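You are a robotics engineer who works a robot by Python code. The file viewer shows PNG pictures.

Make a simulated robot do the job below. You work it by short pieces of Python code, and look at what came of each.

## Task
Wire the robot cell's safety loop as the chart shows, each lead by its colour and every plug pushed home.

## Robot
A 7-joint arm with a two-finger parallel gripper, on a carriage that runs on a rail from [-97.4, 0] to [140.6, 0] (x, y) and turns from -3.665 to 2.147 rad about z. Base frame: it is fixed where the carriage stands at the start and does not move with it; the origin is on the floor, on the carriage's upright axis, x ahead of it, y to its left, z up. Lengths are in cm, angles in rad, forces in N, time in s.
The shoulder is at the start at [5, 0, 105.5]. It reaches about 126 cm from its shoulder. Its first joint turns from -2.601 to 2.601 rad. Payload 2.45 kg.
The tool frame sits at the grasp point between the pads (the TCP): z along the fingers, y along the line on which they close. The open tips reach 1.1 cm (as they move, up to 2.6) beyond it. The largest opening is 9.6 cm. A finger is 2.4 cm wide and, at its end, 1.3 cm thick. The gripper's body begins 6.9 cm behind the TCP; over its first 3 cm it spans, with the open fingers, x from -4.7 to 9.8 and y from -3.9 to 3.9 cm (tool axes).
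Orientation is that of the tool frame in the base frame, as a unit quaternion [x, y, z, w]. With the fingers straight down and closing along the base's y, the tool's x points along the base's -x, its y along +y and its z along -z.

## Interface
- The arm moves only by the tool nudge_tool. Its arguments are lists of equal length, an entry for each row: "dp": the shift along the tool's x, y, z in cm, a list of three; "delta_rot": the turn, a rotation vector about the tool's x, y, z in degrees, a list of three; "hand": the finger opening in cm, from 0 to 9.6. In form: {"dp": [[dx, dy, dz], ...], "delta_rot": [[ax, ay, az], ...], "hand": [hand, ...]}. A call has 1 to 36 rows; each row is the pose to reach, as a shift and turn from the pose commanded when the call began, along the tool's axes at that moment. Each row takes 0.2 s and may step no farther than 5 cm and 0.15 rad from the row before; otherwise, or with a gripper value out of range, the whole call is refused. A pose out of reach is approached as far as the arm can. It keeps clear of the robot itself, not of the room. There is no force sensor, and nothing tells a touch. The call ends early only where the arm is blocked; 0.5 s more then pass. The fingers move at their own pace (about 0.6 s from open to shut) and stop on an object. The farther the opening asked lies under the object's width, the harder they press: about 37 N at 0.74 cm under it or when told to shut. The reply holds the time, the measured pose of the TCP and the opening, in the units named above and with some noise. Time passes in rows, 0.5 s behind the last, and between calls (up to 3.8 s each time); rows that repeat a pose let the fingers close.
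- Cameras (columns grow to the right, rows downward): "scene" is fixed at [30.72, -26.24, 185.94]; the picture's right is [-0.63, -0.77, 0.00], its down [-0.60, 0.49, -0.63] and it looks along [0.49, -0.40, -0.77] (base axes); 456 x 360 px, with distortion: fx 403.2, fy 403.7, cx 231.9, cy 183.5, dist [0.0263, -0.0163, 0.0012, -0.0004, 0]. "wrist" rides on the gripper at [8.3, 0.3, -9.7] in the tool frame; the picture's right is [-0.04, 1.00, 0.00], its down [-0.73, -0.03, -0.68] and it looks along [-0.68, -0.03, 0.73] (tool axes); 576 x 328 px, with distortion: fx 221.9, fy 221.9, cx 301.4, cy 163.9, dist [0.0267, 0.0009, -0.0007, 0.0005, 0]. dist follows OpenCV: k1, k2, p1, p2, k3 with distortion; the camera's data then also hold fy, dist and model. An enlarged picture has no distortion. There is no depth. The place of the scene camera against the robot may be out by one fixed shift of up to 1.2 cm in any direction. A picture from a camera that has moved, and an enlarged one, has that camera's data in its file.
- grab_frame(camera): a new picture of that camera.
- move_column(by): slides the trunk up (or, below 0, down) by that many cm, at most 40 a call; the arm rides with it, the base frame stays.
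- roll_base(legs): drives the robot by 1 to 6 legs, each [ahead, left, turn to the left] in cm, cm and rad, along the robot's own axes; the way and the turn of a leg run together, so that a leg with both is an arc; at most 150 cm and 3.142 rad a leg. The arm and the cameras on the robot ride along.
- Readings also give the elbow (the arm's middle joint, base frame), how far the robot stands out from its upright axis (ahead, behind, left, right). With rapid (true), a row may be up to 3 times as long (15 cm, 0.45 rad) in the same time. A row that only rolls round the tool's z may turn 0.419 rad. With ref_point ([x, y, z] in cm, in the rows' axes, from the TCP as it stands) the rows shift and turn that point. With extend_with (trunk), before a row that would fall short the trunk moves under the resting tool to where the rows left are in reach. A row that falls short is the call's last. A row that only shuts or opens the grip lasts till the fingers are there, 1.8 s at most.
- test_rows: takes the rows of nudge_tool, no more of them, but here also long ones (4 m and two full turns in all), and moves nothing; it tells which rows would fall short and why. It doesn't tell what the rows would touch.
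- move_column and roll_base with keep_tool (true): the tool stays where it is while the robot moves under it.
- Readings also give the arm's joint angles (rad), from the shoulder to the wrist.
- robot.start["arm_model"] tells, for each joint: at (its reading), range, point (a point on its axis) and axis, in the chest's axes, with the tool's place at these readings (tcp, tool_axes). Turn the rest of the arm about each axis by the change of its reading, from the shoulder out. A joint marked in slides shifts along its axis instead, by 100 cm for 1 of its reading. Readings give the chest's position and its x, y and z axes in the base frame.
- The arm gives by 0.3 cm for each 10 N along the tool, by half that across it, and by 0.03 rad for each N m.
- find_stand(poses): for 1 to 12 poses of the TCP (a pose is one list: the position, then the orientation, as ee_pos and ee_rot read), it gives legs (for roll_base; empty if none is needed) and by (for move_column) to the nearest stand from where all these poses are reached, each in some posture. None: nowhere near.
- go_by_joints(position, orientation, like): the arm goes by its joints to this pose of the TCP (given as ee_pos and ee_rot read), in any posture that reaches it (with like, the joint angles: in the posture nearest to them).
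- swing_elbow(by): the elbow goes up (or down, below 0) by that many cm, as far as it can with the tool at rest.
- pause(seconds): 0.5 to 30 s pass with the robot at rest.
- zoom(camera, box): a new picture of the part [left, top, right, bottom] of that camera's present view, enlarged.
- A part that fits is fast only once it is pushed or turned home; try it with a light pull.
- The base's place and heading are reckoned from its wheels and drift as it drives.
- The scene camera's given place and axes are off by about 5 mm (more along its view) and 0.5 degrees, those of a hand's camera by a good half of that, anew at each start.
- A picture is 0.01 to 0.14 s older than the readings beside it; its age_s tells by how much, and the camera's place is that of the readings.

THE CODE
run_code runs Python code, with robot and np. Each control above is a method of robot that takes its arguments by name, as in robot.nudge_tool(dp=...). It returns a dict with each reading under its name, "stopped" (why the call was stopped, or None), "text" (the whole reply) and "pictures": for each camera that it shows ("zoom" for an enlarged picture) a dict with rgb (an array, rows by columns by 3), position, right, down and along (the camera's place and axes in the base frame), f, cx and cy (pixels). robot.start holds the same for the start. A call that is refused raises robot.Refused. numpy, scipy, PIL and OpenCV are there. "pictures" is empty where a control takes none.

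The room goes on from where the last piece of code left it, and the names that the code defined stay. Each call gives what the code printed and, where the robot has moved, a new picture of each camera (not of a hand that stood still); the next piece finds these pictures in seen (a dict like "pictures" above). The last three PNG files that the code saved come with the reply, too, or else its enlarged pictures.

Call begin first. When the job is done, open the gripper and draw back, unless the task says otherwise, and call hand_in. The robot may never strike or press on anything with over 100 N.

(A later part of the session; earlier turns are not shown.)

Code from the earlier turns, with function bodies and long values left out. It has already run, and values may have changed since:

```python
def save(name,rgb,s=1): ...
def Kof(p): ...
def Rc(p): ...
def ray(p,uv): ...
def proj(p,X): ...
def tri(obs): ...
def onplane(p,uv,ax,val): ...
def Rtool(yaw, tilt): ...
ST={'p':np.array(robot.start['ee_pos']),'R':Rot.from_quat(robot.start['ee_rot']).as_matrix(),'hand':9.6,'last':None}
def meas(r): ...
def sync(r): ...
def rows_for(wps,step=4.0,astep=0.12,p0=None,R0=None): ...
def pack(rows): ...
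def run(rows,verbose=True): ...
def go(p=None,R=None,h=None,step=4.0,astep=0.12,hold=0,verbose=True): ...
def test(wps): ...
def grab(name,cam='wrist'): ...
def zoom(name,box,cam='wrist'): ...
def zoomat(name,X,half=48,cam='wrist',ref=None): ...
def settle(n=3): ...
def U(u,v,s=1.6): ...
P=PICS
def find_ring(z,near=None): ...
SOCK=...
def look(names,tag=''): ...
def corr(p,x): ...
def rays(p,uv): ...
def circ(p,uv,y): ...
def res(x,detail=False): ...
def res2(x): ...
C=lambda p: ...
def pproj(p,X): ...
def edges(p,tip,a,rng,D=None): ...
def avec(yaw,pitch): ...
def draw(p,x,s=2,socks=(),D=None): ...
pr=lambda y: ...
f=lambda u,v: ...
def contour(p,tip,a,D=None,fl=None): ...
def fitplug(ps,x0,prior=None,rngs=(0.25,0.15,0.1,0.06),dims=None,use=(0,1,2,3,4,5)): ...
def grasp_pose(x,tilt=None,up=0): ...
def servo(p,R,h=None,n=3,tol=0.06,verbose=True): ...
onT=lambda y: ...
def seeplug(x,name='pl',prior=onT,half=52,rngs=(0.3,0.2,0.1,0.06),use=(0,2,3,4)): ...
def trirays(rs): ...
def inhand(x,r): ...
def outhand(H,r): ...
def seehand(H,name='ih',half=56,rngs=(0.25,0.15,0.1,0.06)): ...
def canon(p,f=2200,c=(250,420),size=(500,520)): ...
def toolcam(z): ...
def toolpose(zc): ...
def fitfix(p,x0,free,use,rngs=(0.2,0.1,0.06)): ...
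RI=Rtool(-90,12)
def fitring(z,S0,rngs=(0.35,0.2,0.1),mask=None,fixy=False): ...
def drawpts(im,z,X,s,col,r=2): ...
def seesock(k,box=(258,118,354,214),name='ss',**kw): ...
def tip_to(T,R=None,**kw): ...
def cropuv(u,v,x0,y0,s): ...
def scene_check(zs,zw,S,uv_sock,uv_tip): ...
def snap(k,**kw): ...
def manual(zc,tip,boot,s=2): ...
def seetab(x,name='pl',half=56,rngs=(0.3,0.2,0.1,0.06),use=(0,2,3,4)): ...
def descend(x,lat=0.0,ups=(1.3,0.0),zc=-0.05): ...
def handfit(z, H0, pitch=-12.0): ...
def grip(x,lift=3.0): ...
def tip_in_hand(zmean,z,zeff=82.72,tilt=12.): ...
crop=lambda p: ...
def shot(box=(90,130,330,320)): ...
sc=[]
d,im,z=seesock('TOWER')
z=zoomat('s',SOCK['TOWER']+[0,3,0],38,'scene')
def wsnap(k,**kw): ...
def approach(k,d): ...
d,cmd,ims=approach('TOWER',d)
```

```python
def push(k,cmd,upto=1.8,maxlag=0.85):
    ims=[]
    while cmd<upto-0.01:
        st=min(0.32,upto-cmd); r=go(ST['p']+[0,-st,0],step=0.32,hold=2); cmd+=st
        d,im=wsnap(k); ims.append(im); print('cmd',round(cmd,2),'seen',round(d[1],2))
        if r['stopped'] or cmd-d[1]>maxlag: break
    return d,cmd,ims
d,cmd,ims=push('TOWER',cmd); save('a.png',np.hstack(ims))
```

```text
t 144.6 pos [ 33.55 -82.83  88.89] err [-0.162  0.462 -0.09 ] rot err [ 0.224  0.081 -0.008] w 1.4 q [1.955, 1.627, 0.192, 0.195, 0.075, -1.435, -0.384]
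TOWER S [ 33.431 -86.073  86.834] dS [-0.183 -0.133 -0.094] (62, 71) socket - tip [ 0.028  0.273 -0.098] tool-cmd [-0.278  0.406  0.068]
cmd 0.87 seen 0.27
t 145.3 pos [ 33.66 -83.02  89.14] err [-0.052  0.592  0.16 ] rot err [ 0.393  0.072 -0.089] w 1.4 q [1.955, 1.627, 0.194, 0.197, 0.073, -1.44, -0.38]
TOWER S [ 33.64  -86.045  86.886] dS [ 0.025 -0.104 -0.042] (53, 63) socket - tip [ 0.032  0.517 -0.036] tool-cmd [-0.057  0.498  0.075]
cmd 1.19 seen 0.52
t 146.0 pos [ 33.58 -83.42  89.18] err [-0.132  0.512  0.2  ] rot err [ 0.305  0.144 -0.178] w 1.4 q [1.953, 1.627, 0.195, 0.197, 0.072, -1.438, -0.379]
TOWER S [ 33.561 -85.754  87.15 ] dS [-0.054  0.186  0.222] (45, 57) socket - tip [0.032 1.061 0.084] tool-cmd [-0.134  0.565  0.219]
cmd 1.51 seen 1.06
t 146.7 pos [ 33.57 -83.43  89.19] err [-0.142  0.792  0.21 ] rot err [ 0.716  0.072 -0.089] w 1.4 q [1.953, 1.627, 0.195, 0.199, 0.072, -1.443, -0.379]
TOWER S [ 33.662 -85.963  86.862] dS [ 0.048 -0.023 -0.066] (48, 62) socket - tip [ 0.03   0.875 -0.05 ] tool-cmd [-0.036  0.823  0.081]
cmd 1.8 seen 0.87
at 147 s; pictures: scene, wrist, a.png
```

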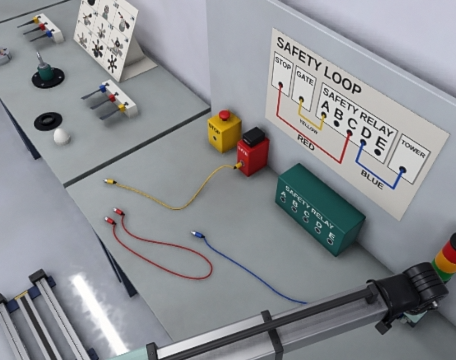

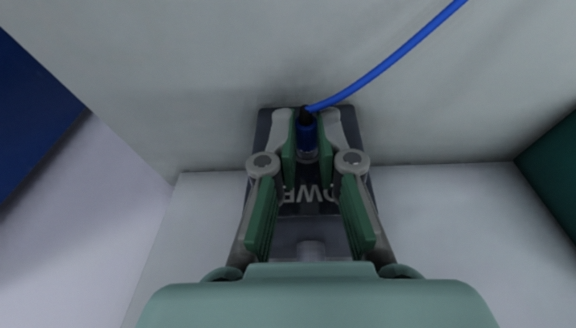

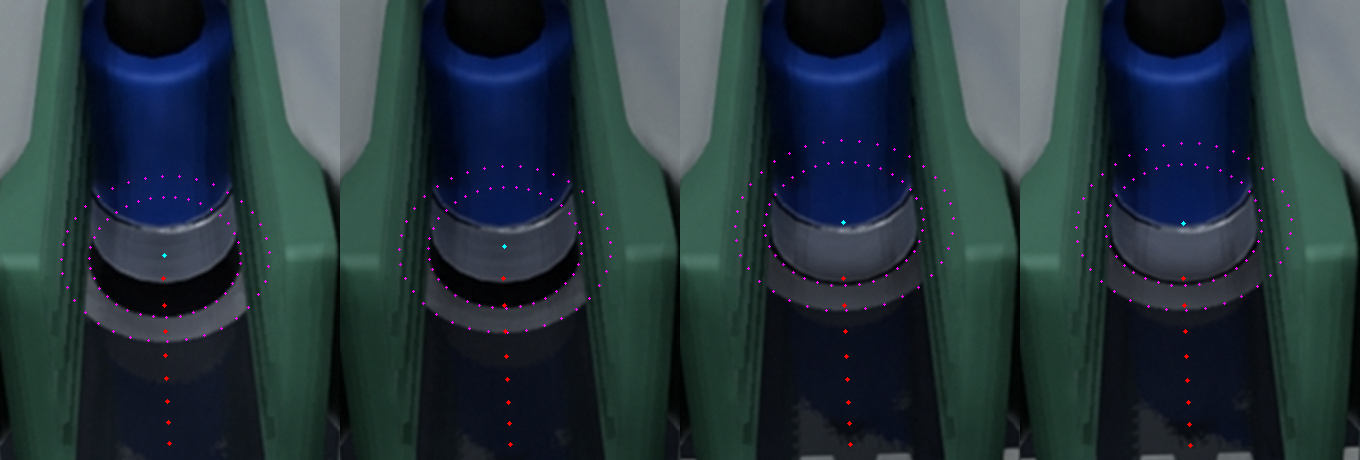

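```python
def finish(k,cmd,h=2.6):
    ims=[]
    for c in(0.65,1.55):
        go(ST['p']+[0,cmd-c,0],step=0.35,hold=2); cmd=c
        d,im=wsnap(k); ims.append(im)
    go(ST['p']+[0,cmd-1.0,0],step=0.3,hold=1); go(h=h,hold=3)
    d,im=wsnap(k); ims.append(im)
    return ims
ims=finish('TOWER',cmd); save('a.png',np.hstack(ims))
go(ST['p']+[0,0.5,5],step=1.5)
go([50,-68,100],Rtool(-60,5),step=3,hold=1)
z=zoomat('s',SOCK['TOWER']+[0,2,0],38,'scene'); save('b.png',z['rgb'],2)
```

```text
t 148.0 pos [ 33.55 -83.26  88.96] err [-0.162 -0.188 -0.02 ] rot err [-0.752  0.072 -0.089] w 1.4 q [1.955, 1.627, 0.192, 0.195, 0.08, -1.421, -0.384]
TOWER S [ 33.607 -85.729  86.912] dS [-0.007  0.211 -0.015] (45, 56) socket - tip [0.029 1.064 0.073] tool-cmd [-0.092 -0.234 -0.07 ]
t 149.1 pos [ 33.54 -83.3   89.01] err [-0.172  0.672  0.03 ] rot err [ 0.313  0.136 -0.259] w 1.4 q [1.953, 1.627, 0.195, 0.197, 0.075, -1.438, -0.38]
TOWER S [ 33.541 -85.673  87.073] dS [-0.073  0.267  0.145] (46, 59) socket - tip [0.029 1.15  0.148] tool-cmd [-0.164  0.599  0.075]
t 149.8 pos [ 33.55 -83.28  88.98] err [-0.162  0.142  0.   ] rot err [-0.26   0.242 -0.025] w 1.4 q [1.953, 1.627, 0.194, 0.195, 0.077, -1.426, -0.38]
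t 151.2 pos [ 33.73 -83.26  89.09] err [0.018 0.162 0.11 ] rot err [ 0.152 -0.187 -0.225] w 2.64 q [1.955, 1.627, 0.194, 0.197, 0.079, -1.435, -0.38]
TOWER S [ 33.588 -85.828  87.018] dS [-0.027  0.112  0.09 ] (96, 103) socket - tip [-0.06   0.925  0.065] tool-cmd [-0.029  0.13   0.085]
t 152.5 pos [ 33.59 -82.99  94.13] err [-0.122 -0.068  0.15 ] rot err [ 0.071 -0.106 -0.233] w 2.64 q [1.957, 1.686, 0.194, 0.197, 0.079, -1.492, -0.377]
t 154.6 pos [ 49.83 -67.89  99.94] err [-0.17  0.11 -0.06] rot err [ 0.027  0.086 -0.061] w 2.64 q [1.813, 1.801, 0.119, 0.122, 0.061, -1.737, -0.75]
at 155 s; pictures: scene, wrist, a.png, b.png
```

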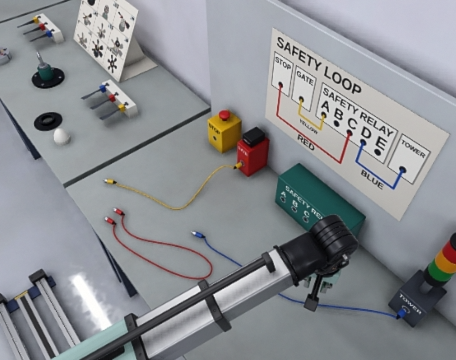

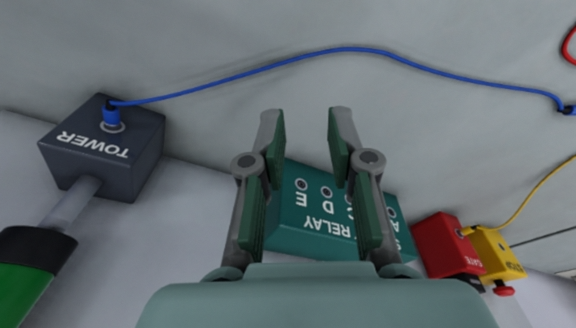

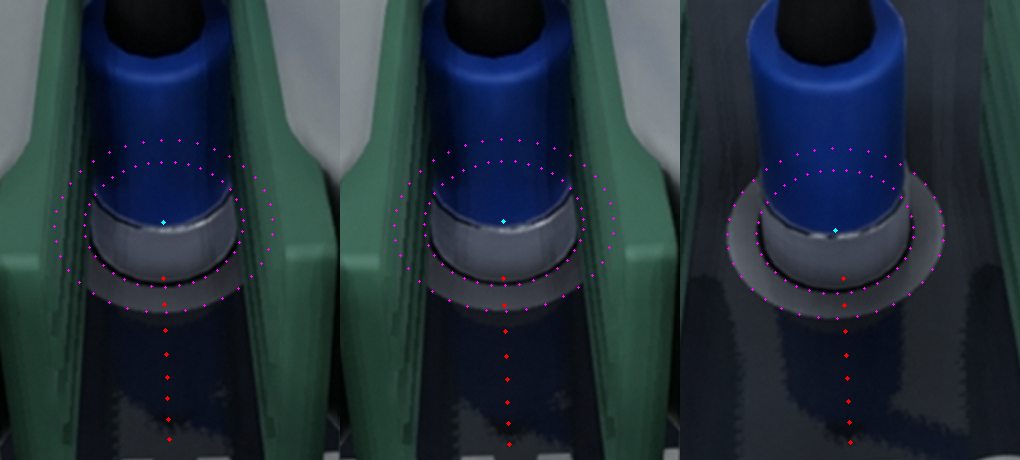

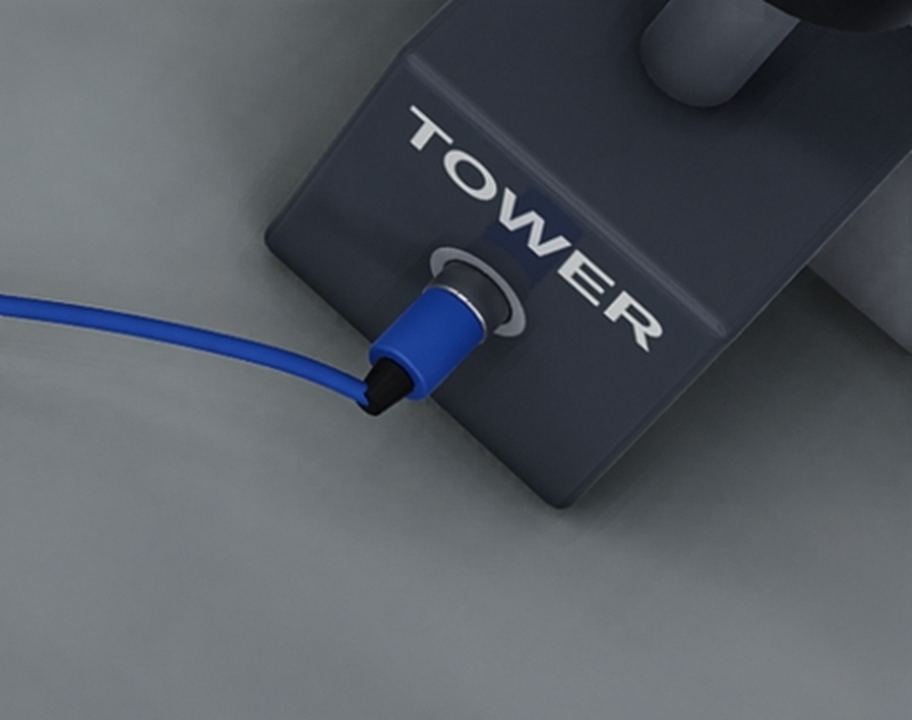

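```python
SSH=np.array([-0.3,-0.33,0.0])
def scenefind(col,box):
    z=zoom('sf',box,'scene'); z=dict(z); z['position']=z['position']+SSH; return z
z=scenefind('b',(160,205,236,265)); save('a.png',z['rgb'],2); ZS=z
```

```text
at 155 s; pictures: a.png
```

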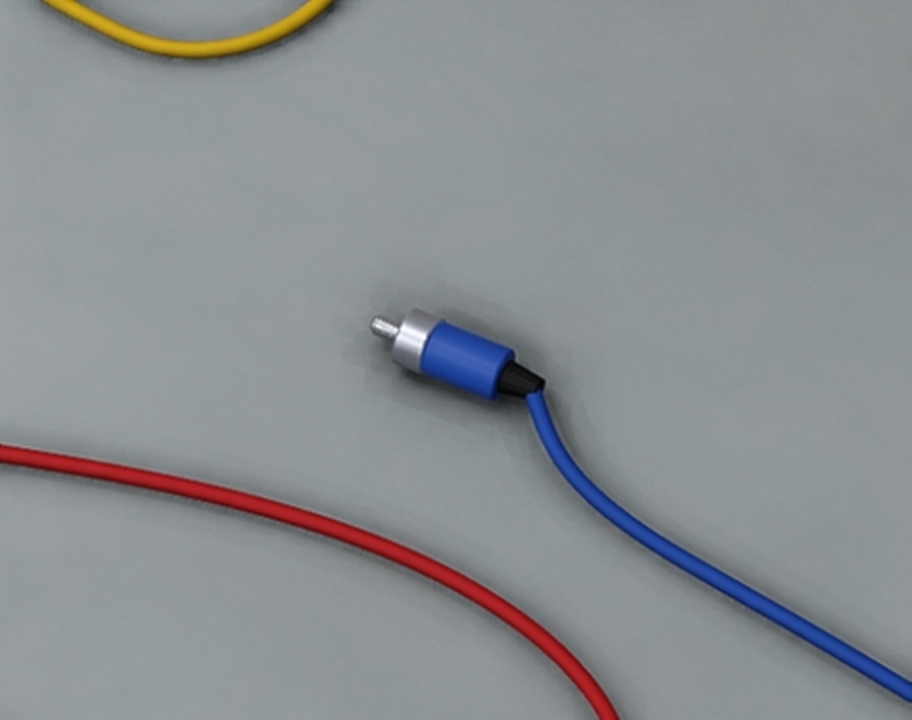

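```python
xb1=manual(ZS,(371,322),(540,387)); print(xb1,np.degrees(xb1[3]))
pg,Rg=grasp_pose(xb1,up=4)
go(pg+[0,0,5],Rg,2.8,step=3); go(pg,step=2,hold=2)
xb1,z=seetab(xb1,half=70,rngs=(0.6,0.45,0.3,0.2,0.1,0.06)); save('a.png',draw(z,xb1))
```

```text
[ 89.042 -58.508  82.62 ] [ 84.837 -60.653  82.62 ] 4.720486800286327
[ 89.077 -58.49   82.62    0.472   0.   ] 27.02755262714464
t 157.7 pos [ 85.75 -60.06  93.93] err [-0.11   0.071  0.139] rot err [-0.139  0.393 -0.039] w 2.82 q [1.309, 1.717, 0.094, 0.096, 0.202, -1.758, -1.742]
t 158.7 pos [ 85.92 -60.03  88.74] err [ 0.06   0.101 -0.051] rot err [ 0.045  0.215 -0.281] w 2.82 q [1.311, 1.639, 0.091, 0.093, 0.202, -1.681, -1.759]
plug [ 88.667 -58.47   82.62 ] 26.17 (60, 0.0309) in tool [-2.059 -0.112  6.557] tool-cmd [-0.221  0.251 -0.164]
at 159 s; pictures: scene, wrist, a.png
```

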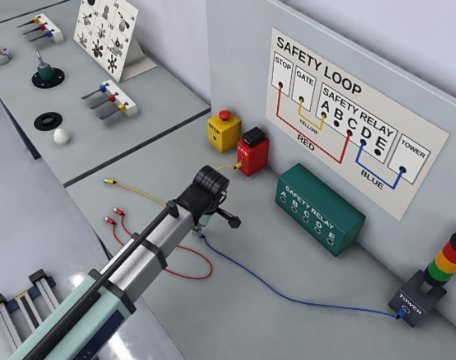

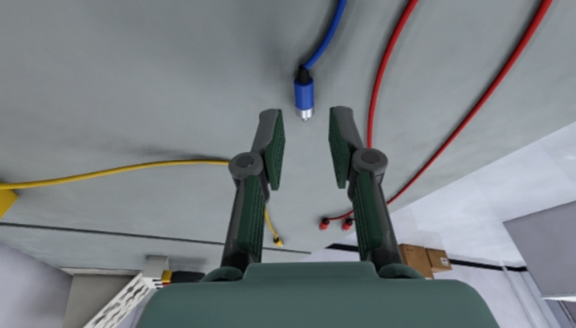

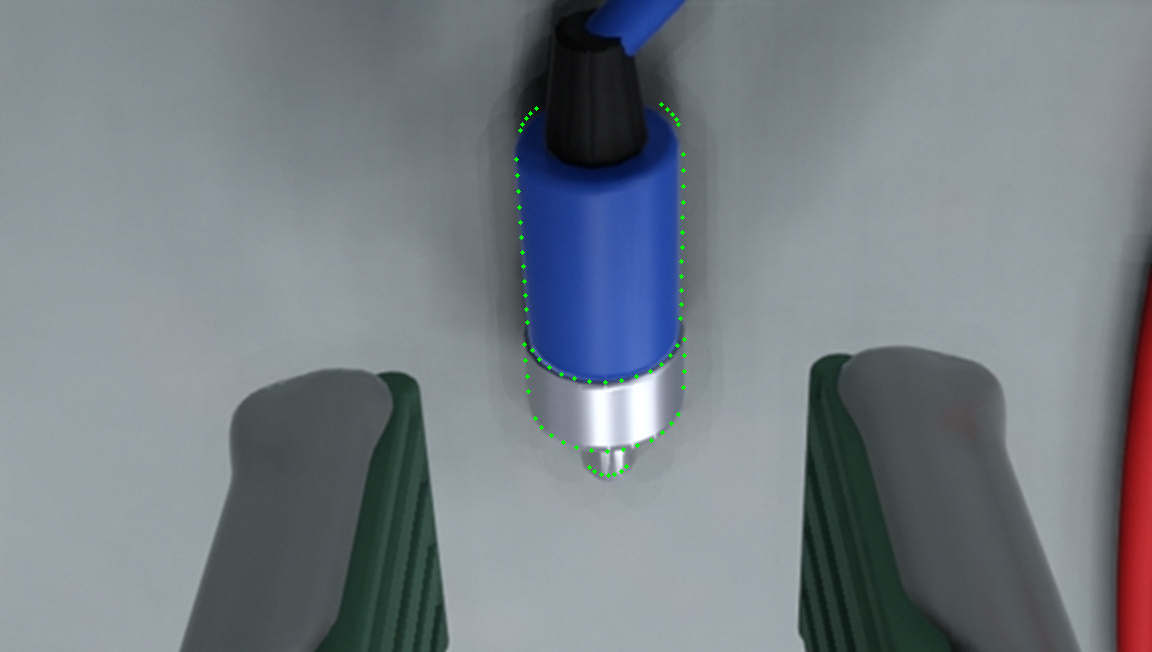

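```python
xb1,z=descend(xb1); im0=draw(z,xb1,1)
zm,r=grip(xb1)
HT,im=tip_in_hand(zm,P['ih'])
save('a.png',np.hstack([crop(P['ih0']),crop(P['ih'])])); save('b.png',im); save('c.png',im0)
```

```text
t 159.8 pos [ 85.53 -60.2   86.11] err [-0.117  0.114  0.069] rot err [-0.029  0.197  0.233] w 2.82 q [1.316, 1.599, 0.091, 0.093, 0.202, -1.639, -1.763]
plug [ 88.833 -58.508  82.62 ] 26.44 (60, 0.0131) in tool [-3.028  0.023  4.194] tool-cmd [-0.228  0.088  0.065]
t 160.7 pos [ 85.63 -60.15  84.79] err [-0.197  0.054  0.049] rot err [-0.03   0.197 -0.036] w 2.82 q [1.314, 1.578, 0.091, 0.093, 0.201, -1.62, -1.765]
plug [ 88.945 -58.317  82.62 ] 26.92 (60, 0.0135) in tool [-3.165  0.01   2.88 ] tool-cmd [-0.175  0.236  0.054]
t 162.3 pos [ 85.61 -60.14  84.78] err [-0.217  0.064  0.039] rot err [-0.056  0.308 -0.033] w 1.4 q [1.314, 1.578, 0.091, 0.093, 0.201, -1.618, -1.765]
z readings [84.79  84.796 84.78  84.79 ] 84.78886628614308
t 163.5 pos [ 85.9  -60.12  87.73] err [ 0.073  0.084 -0.011] rot err [-0.056  0.308 -0.033] w 1.4 q [1.311, 1.625, 0.091, 0.093, 0.202, -1.663, -1.752]
HT [-3.034 -0.023  2.76 ] (26, 0.0098)
at 163 s; pictures: scene, wrist, a.png, b.png, c.png
```

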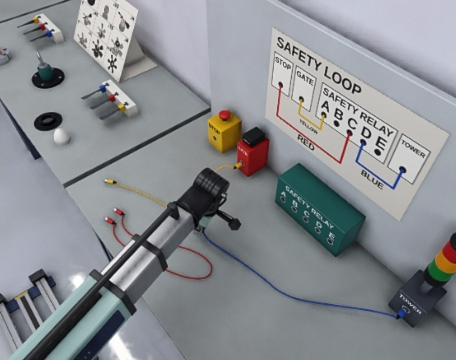

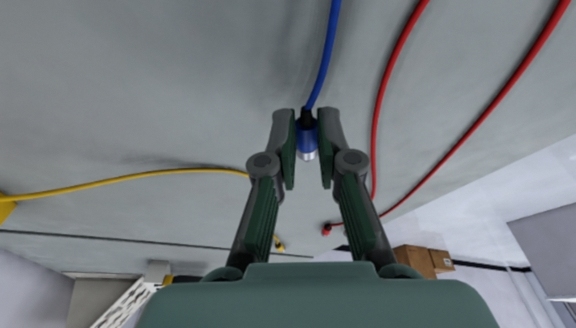

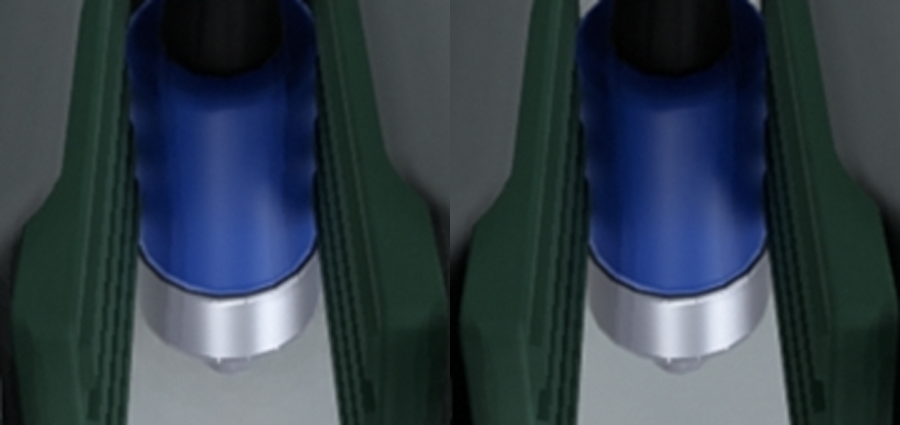

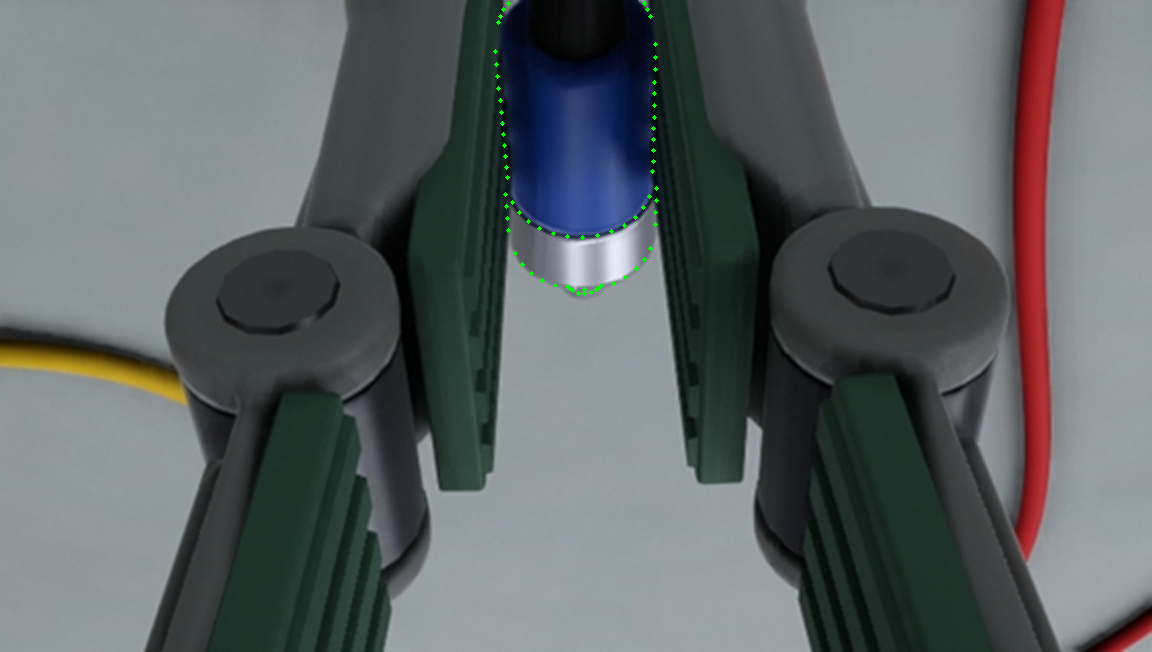

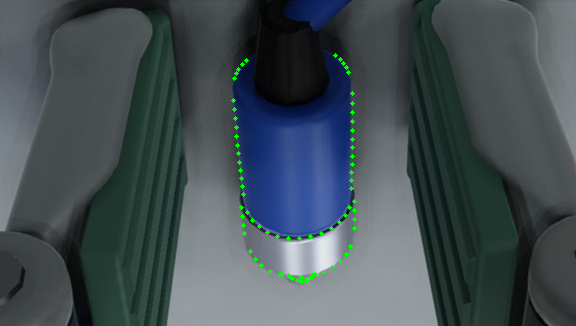

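```python
go([81,-65,92],Rtool(-30,12),step=2,astep=0.1)
go([70,-72,92],RI,step=2,astep=0.1)
tip_to(SOCK['D']+[0,3,0],step=2,hold=2)
d,im,z=seesock('D'); save('a.png',im)
z=zoomat('s',SOCK['D']+[0,3,0],38,'scene'); save('c.png',z['rgb'],2)
```

```text
t 165.9 pos [ 81.   -64.88  91.82] err [ 0.    0.12 -0.18] rot err [ 0.102 -0.157 -0.179] w 1.4 q [1.388, 1.689, 0.091, 0.093, 0.161, -1.552, -0.85]
t 168.6 pos [ 69.95 -71.8   91.99] err [-0.05  0.2  -0.01] rot err [-0.26   0.225 -0.187] w 1.4 q [1.501, 1.684, 0.108, 0.11, -0.021, -1.471, 0.073]
t 170.5 pos [ 63.7  -79.17  89.27] err [-0.055  0.142  0.16 ] rot err [-0.179  0.161 -0.017] w 1.4 q [1.593, 1.637, 0.143, 0.145, 0.002, -1.424, -0.019]
D S [ 63.888 -85.755  87.061] dS [0.156 0.099 0.02 ] (134, 140) socket - tip [ 0.157 -3.154 -0.229] tool-cmd [0.002 0.258 0.24 ]
at 170 s; pictures: scene, wrist, a.png, c.png
```

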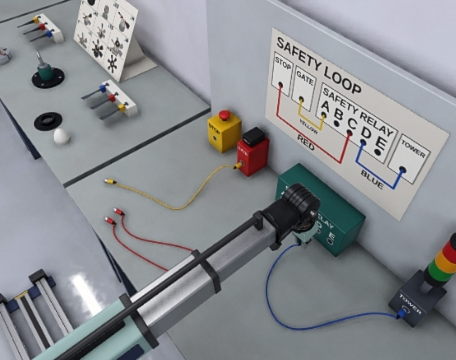

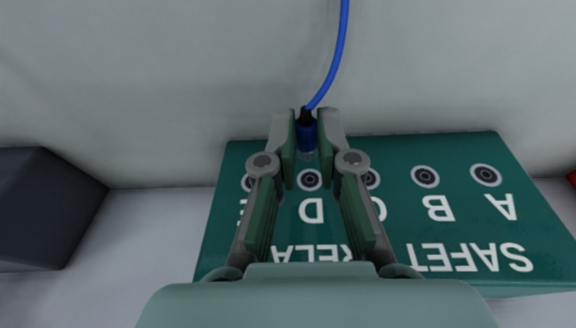

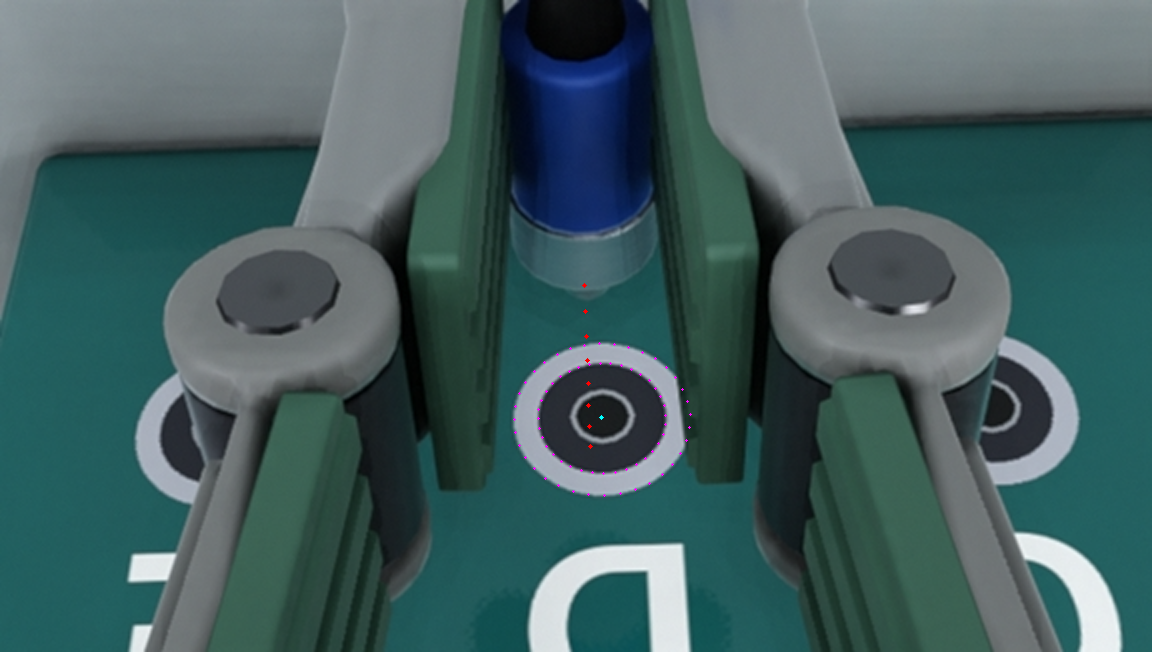

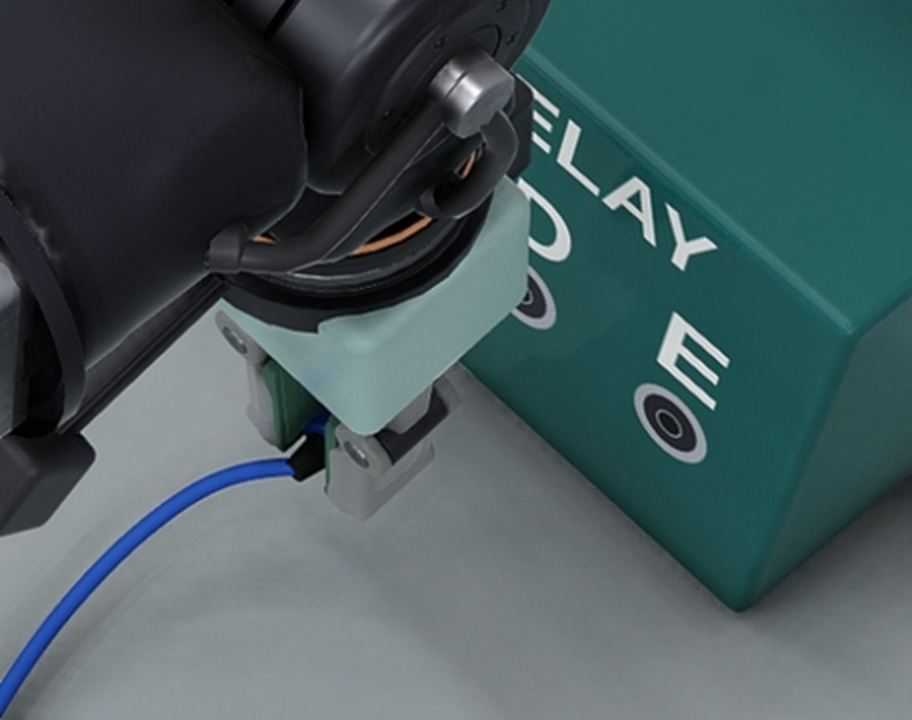

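```python
HT=HT+[0,0.03,0]; d=d-[0.03,0,0]
d,cmd,ims=approach('D',d); save('a.png',np.hstack(ims))
if d[1]>0.08 and abs(d[0])<0.12:
    d,cmd,ims=push('D',cmd); save('b.png',np.hstack(ims))
```

```text
t 171.3 pos [ 63.73 -81.09  88.91] err [-0.153  0.177  0.029] rot err [-0.099  0.081 -0.008] w 1.4 q [1.592, 1.632, 0.154, 0.155, 0.002, -1.419, -0.017]
D S [ 63.815 -85.952  87.061] dS [ 0.083 -0.099  0.02 ] (112, 131) socket - tip [-0.    -1.206  0.085] tool-cmd [-0.07   0.062  0.164]
t 172.2 pos [ 63.8  -82.05  89.12] err [-0.082  0.073  0.154] rot err [-0.099  0.081 -0.008] w 1.4 q [1.59, 1.632, 0.157, 0.159, 0.002, -1.421, -0.016]
D S [ 63.68  -85.931  86.865] dS [-0.053 -0.077 -0.176] (78, 100) socket - tip [-0.07  -0.322 -0.003] tool-cmd [-0.133  0.06  -0.037]
t 173.3 pos [ 63.79 -82.7   88.96] err [-0.036  0.295 -0.004] rot err [ 0.224  0.081 -0.008] w 1.4 q [1.59, 1.63, 0.162, 0.164, 0.002, -1.424, -0.016]
D S [ 63.701 -85.918  87.03 ] dS [-0.031 -0.065 -0.011] (67, 74) socket - tip [-0.022  0.324  0.021] tool-cmd [-0.107  0.287  0.125]
cmd 0.55 seen 0.3237537600392102
t 174.0 pos [ 63.92 -82.75  89.07] err [0.094 0.565 0.106] rot err [ 0.393  0.072 -0.089] w 1.4 q [1.59, 1.63, 0.162, 0.164, 0.002, -1.428, -0.017]
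D S [ 63.725 -85.937  86.843] dS [-0.007 -0.083 -0.198] (65, 72) socket - tip [-0.022  0.387 -0.014] tool-cmd [-0.083  0.517 -0.014]
cmd 0.87 seen 0.39
t 174.7 pos [ 63.77 -83.09  89.1 ] err [-0.056  0.545  0.136] rot err [0.474 0.008 0.081] w 1.4 q [1.592, 1.63, 0.164, 0.166, 0.003, -1.429, -0.017]
D S [ 63.732 -86.017  87.04 ] dS [ 0.    -0.164 -0.001] (56, 61) socket - tip [-0.023  0.713 -0.027] tool-cmd [-0.083  0.428  0.202]
cmd 1.19 seen 0.71
t 175.4 pos [ 63.83 -83.25  89.05] err [0.004 0.705 0.086] rot err [0.474 0.008 0.081] w 1.4 q [1.592, 1.63, 0.166, 0.168, 0.003, -1.431, -0.017]
D S [ 63.767 -85.77   87.129] dS [0.035 0.083 0.088] (52, 59) socket - tip [-0.02   1.023  0.085] tool-cmd [-0.055  0.681  0.184]
cmd 1.51 seen 1.02
t 176.1 pos [ 63.83 -83.27  89.07] err [0.004 0.975 0.106] rot err [ 0.877 -0.072  0.089] w 1.4 q [1.59, 1.63, 0.166, 0.169, 0.003, -1.438, -0.017]
D S [ 63.752 -85.932  87.027] dS [ 0.019 -0.079 -0.014] (50, 58) socket - tip [-0.021  0.951  0.034] tool-cmd [-0.065  0.869  0.155]
cmd 1.8 seen 0.95
at 176 s; pictures: scene, wrist, a.png, b.png
```

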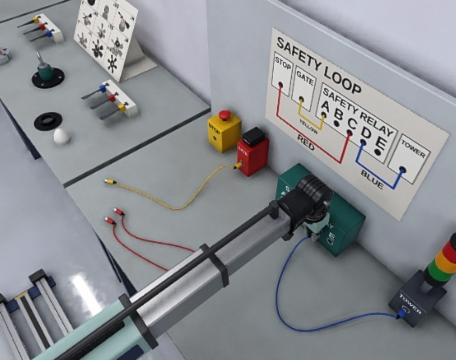

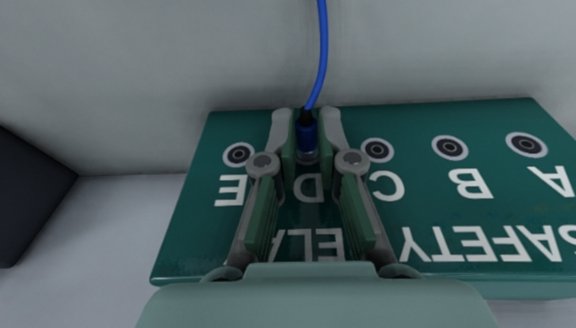

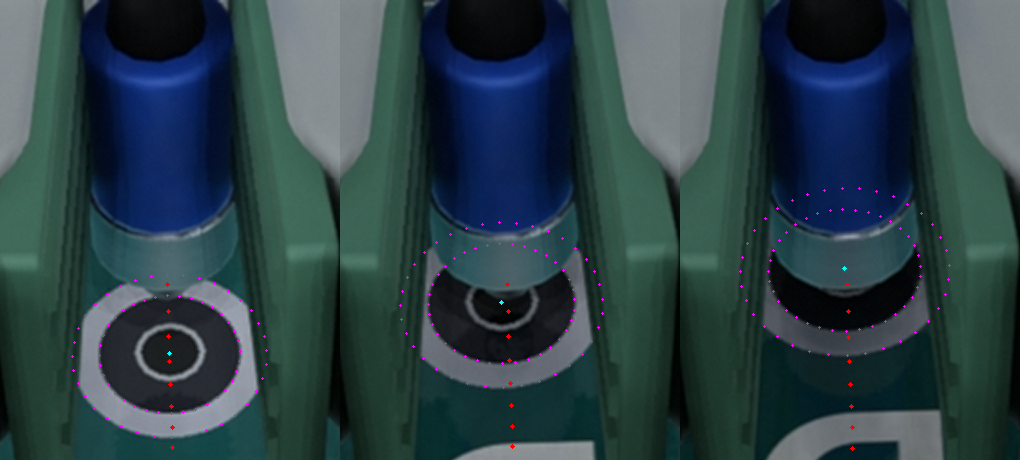

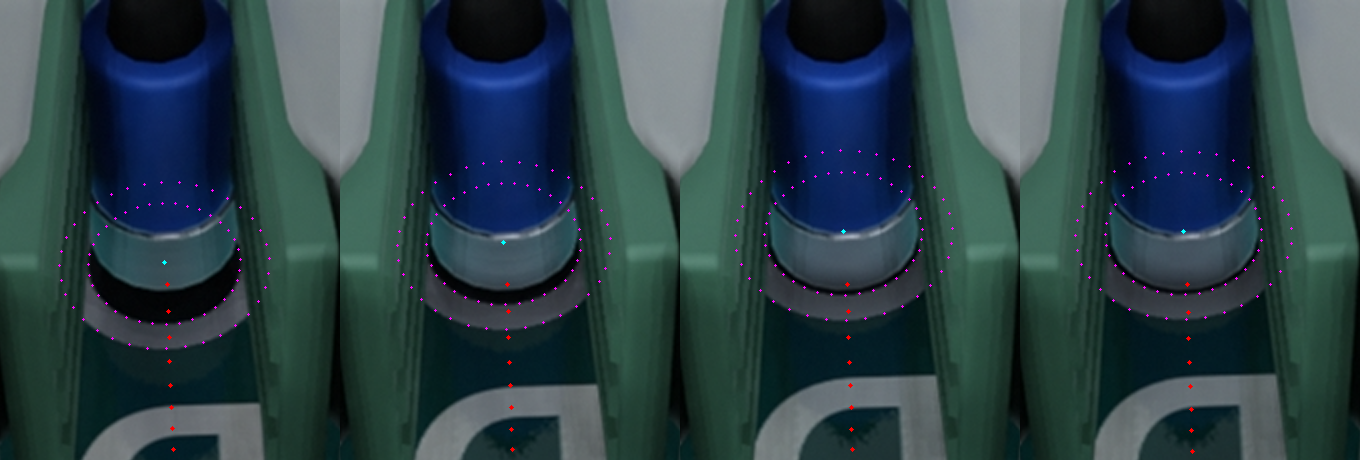

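```python
ims=finish('D',cmd); save('a.png',np.hstack(ims))
go(ST['p']+[0,0.5,5],step=1.5)
go([70,-68,100],Rtool(-60,8),step=3,hold=1)
ZS=scenefind('y',(85,160,161,230)); save('b.png',ZS['rgb'],2)
```

```text
t 177.4 pos [ 63.86 -83.26  89.06] err [ 0.034 -0.165  0.096] rot err [-0.591  0.089  0.072] w 1.4 q [1.59, 1.63, 0.162, 0.164, 0.003, -1.41, -0.017]
D S [ 63.808 -85.809  86.951] dS [ 0.076  0.045 -0.09 ] (52, 59) socket - tip [-0.02   1.001  0.065] tool-cmd [-0.01  -0.154 -0.043]
t 178.5 pos [ 63.83 -83.27  89.06] err [0.004 0.725 0.096] rot err [0.555 0.25  0.055] w 1.4 q [1.59, 1.63, 0.166, 0.168, 0.002, -1.431, -0.017]
D S [ 63.889 -85.946  87.061] dS [ 0.157 -0.092  0.02 ] (50, 60) socket - tip [-0.021  0.976  0.053] tool-cmd [0.071 0.591 0.153]
t 179.2 pos [ 63.82 -83.25  89.03] err [-0.006  0.195  0.066] rot err [-0.01   0.153 -0.097] w 1.4 q [1.59, 1.63, 0.164, 0.166, 0.002, -1.422, -0.017]
t 180.4 pos [ 63.61 -83.28  88.86] err [-0.216  0.165 -0.104] rot err [-0.018  0.161 -0.017] w 2.53 q [1.592, 1.628, 0.164, 0.166, 0.003, -1.419, -0.019]
D S [ 63.627 -85.73   87.047] dS [-0.105  0.123  0.006] (94, 102) socket - tip [0.051 1.076 0.161] tool-cmd [-0.25   0.18  -0.009]
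t 181.7 pos [ 63.76 -82.79  94.07] err [-0.066  0.155  0.106] rot err [-0.018  0.161 -0.017] w 2.53 q [1.592, 1.695, 0.164, 0.166, 0.003, -1.484, -0.017]
t 183.4 pos [ 69.92 -68.06 100.04] err [-0.08 -0.06  0.04] rot err [-0.37  -0.127  0.177] w 2.53 q [1.525, 1.81, 0.106, 0.106, 0.066, -1.681, -0.466]
at 183 s; pictures: scene, wrist, a.png, b.png
```

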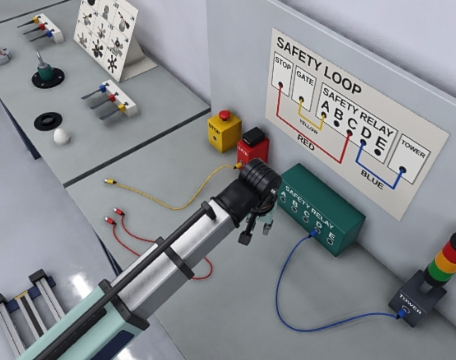

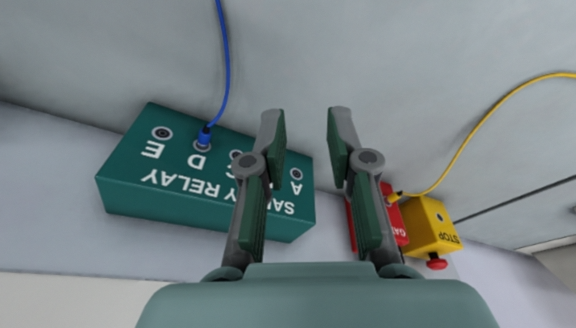

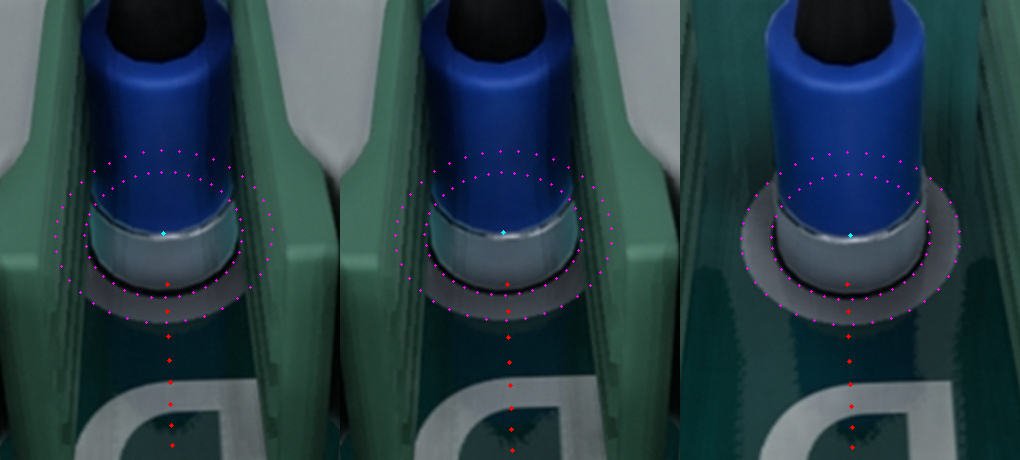

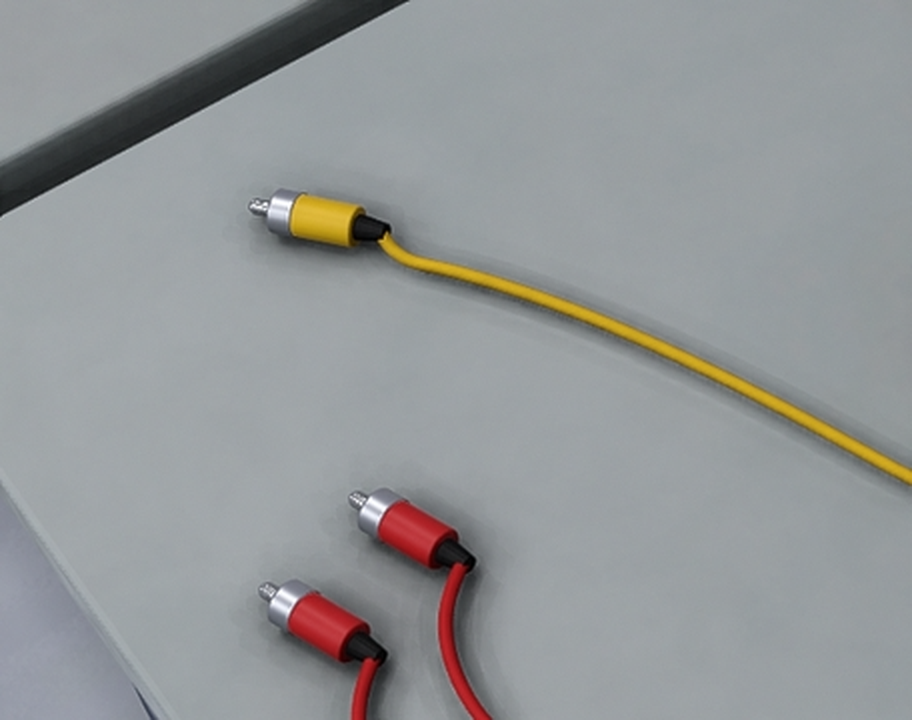

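```python
xy1=manual(ZS,(248,203),(387,234)); print(xy1,np.degrees(xy1[3]))
xr2=manual(ZS,(350,495),(472,564)); xr1=manual(ZS,(260,587),(383,657)); print(xr2,xr1)
pg,Rg=grasp_pose(xy1,up=4)
go(pg+[0,0,6],Rg,2.8,step=3); go(pg,step=2,hold=2)
xy1,z=seetab(xy1,half=70,rngs=(0.6,0.45,0.3,0.2,0.1,0.06)); save('a.png',draw(z,xy1))
```

```text
[124.166 -47.712  82.62 ] [120.17  -50.556  82.62 ] 4.90411817243132
[124.124 -47.743  82.62    0.618   0.   ] 35.431785508859846
[111.716 -44.597  82.62 ] [107.1   -46.199  82.62 ] 4.8851441594163845
[110.392 -40.842  82.62 ] [105.82  -42.469  82.62 ] 4.852731515916311
[111.675 -44.611  82.62    0.334   0.   ] [110.367 -40.851  82.62    0.342   0.   ]
t 187.7 pos [121.14 -49.8   94.84] err [-0.041  0.036  0.049] rot err [-0.037  0.172  0.061] w 2.77 q [0.789, 1.712, 0.143, 0.145, 0.208, -1.679, -1.381]
t 188.9 pos [121.21 -49.8   88.62] err [ 0.029  0.036 -0.171] rot err [0.107 0.098 0.068] w 2.77 q [0.789, 1.63, 0.141, 0.143, 0.208, -1.597, -1.396]
plug [123.852 -47.61   82.62 ] 37.59 (60, 0.0072) in tool [-2.136  0.09   6.618] tool-cmd [-0.076  0.12  -0.139]
at 189 s; pictures: scene, wrist, a.png
```

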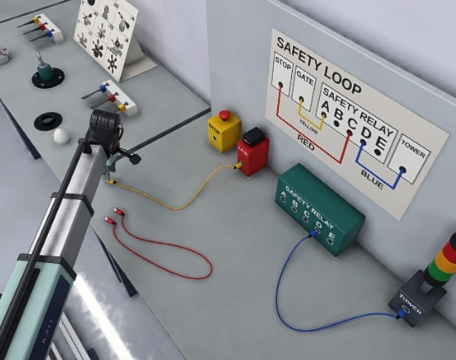

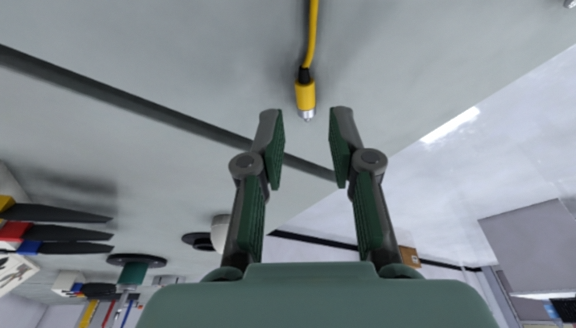

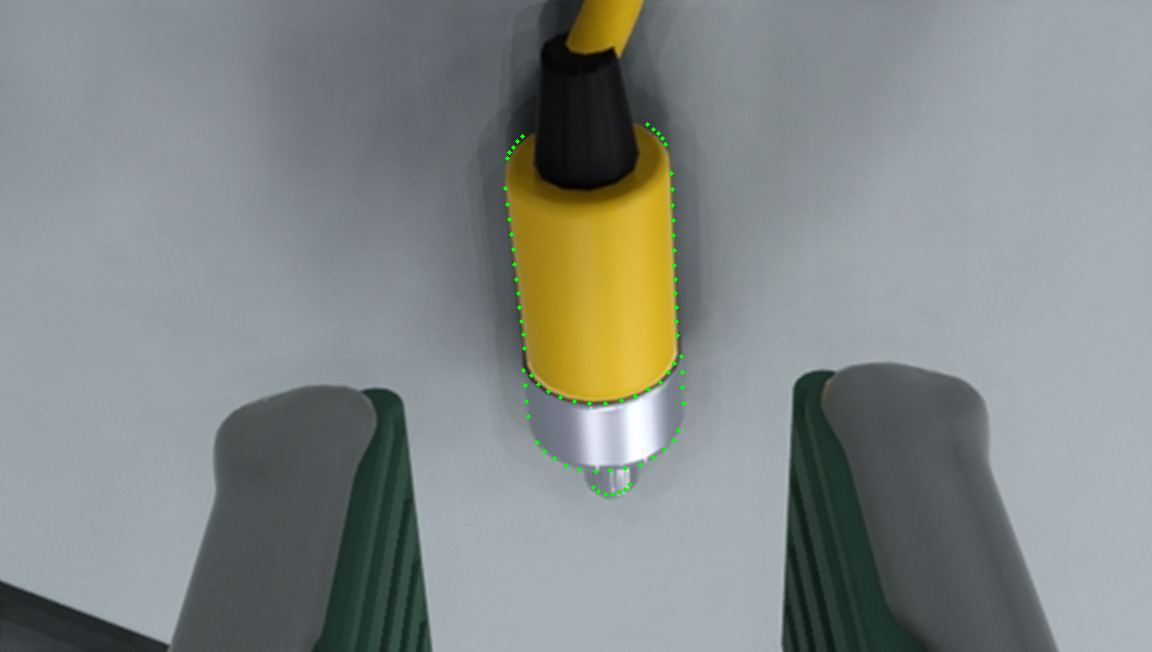

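```python
xy1,z=descend(xy1); im0=draw(z,xy1,1)
zm,r=grip(xy1)
HT,im=tip_in_hand(zm,P['ih'])
save('a.png',np.hstack([crop(P['ih0']),crop(P['ih'])])); save('b.png',im)
```

```text
t 189.9 pos [121.04 -49.89  86.07] err [-0.026  0.044  0.029] rot err [ 0.266  0.092 -0.145] w 2.77 q [0.792, 1.593, 0.141, 0.143, 0.209, -1.571, -1.44]
plug [123.836 -47.55   82.62 ] 37.53 (60, 0.0046) in tool [-2.923 -0.021  4.085] tool-cmd [-0.179  0.129 -0.038]
t 190.8 pos [121.16 -49.74  84.77] err [0.009 0.139 0.029] rot err [ 0.266  0.091 -0.082] w 2.77 q [0.791, 1.578, 0.141, 0.143, 0.208, -1.553, -1.442]
plug [123.904 -47.562  82.62 ] 37.29 (60, 0.0057) in tool [-3.099 -0.034  2.891] tool-cmd [-0.149  0.133  0.064]
t 192.2 pos [121.16 -49.77  84.76] err [0.009 0.109 0.019] rot err [ 0.195 -0.053 -0.097] w 1.39 q [0.791, 1.578, 0.141, 0.143, 0.209, -1.552, -1.443]
z readings [84.77  84.805 84.76  84.798] 84.78341858838819
t 193.5 pos [121.09 -49.89  87.83] err [-0.061 -0.011  0.089] rot err [ 0.159  0.055 -0.093] w 1.39 q [0.792, 1.618, 0.141, 0.143, 0.208, -1.592, -1.435]
HT [-2.971 -0.007  2.741] (26, 0.0073)
at 193 s; pictures: scene, wrist, a.png, b.png
```

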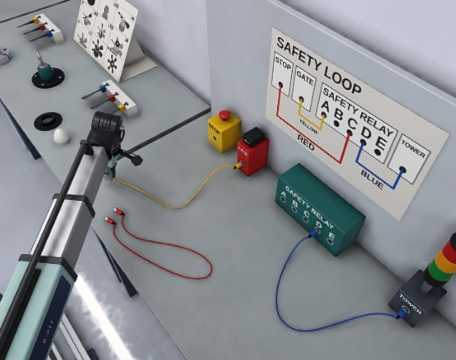

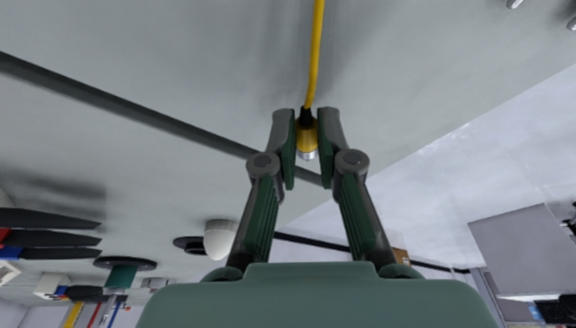

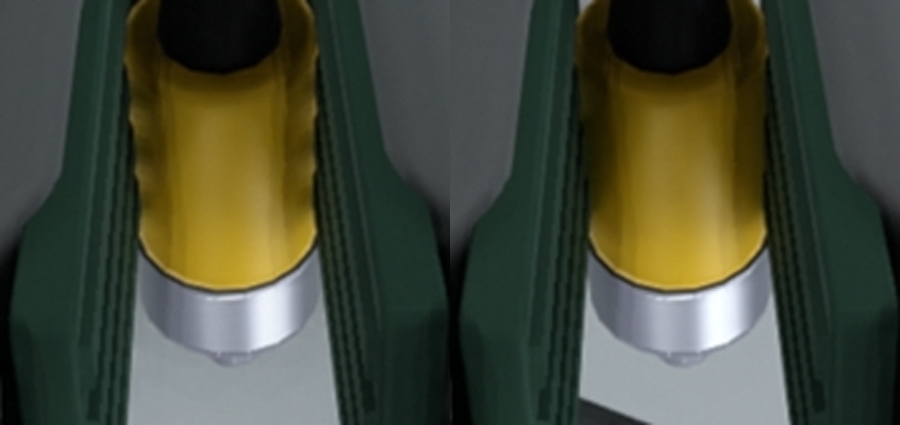

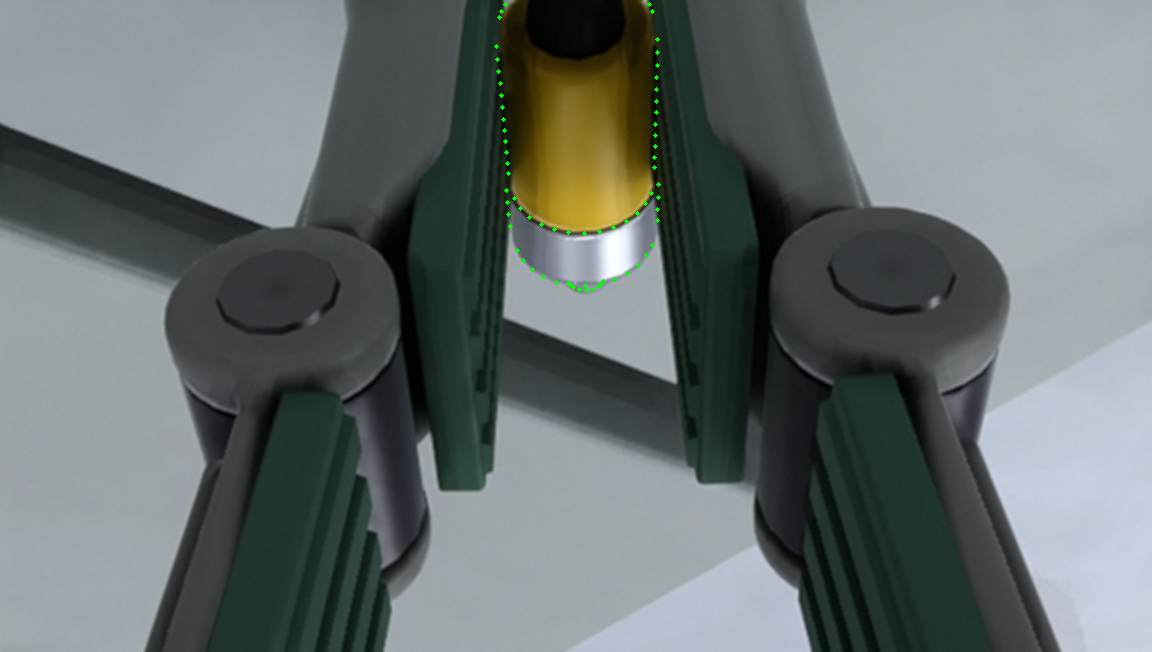

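```python
sc=[]
go([112,-58,104],Rtool(30,12),step=2,astep=0.1)
go([92,-60,112],Rtool(20,12),step=2,astep=0.1)
go([74,-62,106],Rtool(0,12),step=2,astep=0.1,hold=1); shot((80,120,340,330)); 
go([74,-68,98],RI,step=2,astep=0.1,hold=1); shot((80,120,340,330))
save('a.png',np.hstack(sc),1.5)
```

```text
t 196.1 pos [111.86 -58.02 104.1 ] err [-0.14 -0.02  0.1 ] rot err [-0.032 -0.374  0.063] w 1.39 q [0.956, 1.831, 0.152, 0.154, 0.216, -1.803, -1.424]
t 198.7 pos [ 91.86 -59.9  111.97] err [-0.14  0.1  -0.03] rot err [-0.115 -0.264  0.249] w 1.39 q [1.223, 1.97, 0.124, 0.126, 0.23, -1.96, -1.487]
t 201.3 pos [ 73.99 -61.85 105.99] err [-0.01  0.15 -0.01] rot err [0.228 0.18  0.024] w 1.39 q [1.503, 1.906, 0.099, 0.099, 0.216, -1.887, -1.428]
t 205.1 pos [ 74.01 -67.97  98.07] err [0.01 0.03 0.07] rot err [-0.09   0.072 -0.089] w 1.39 q [1.435, 1.782, 0.098, 0.098, -0.031, -1.574, 0.136]
at 205 s; pictures: scene, wrist, a.png
```

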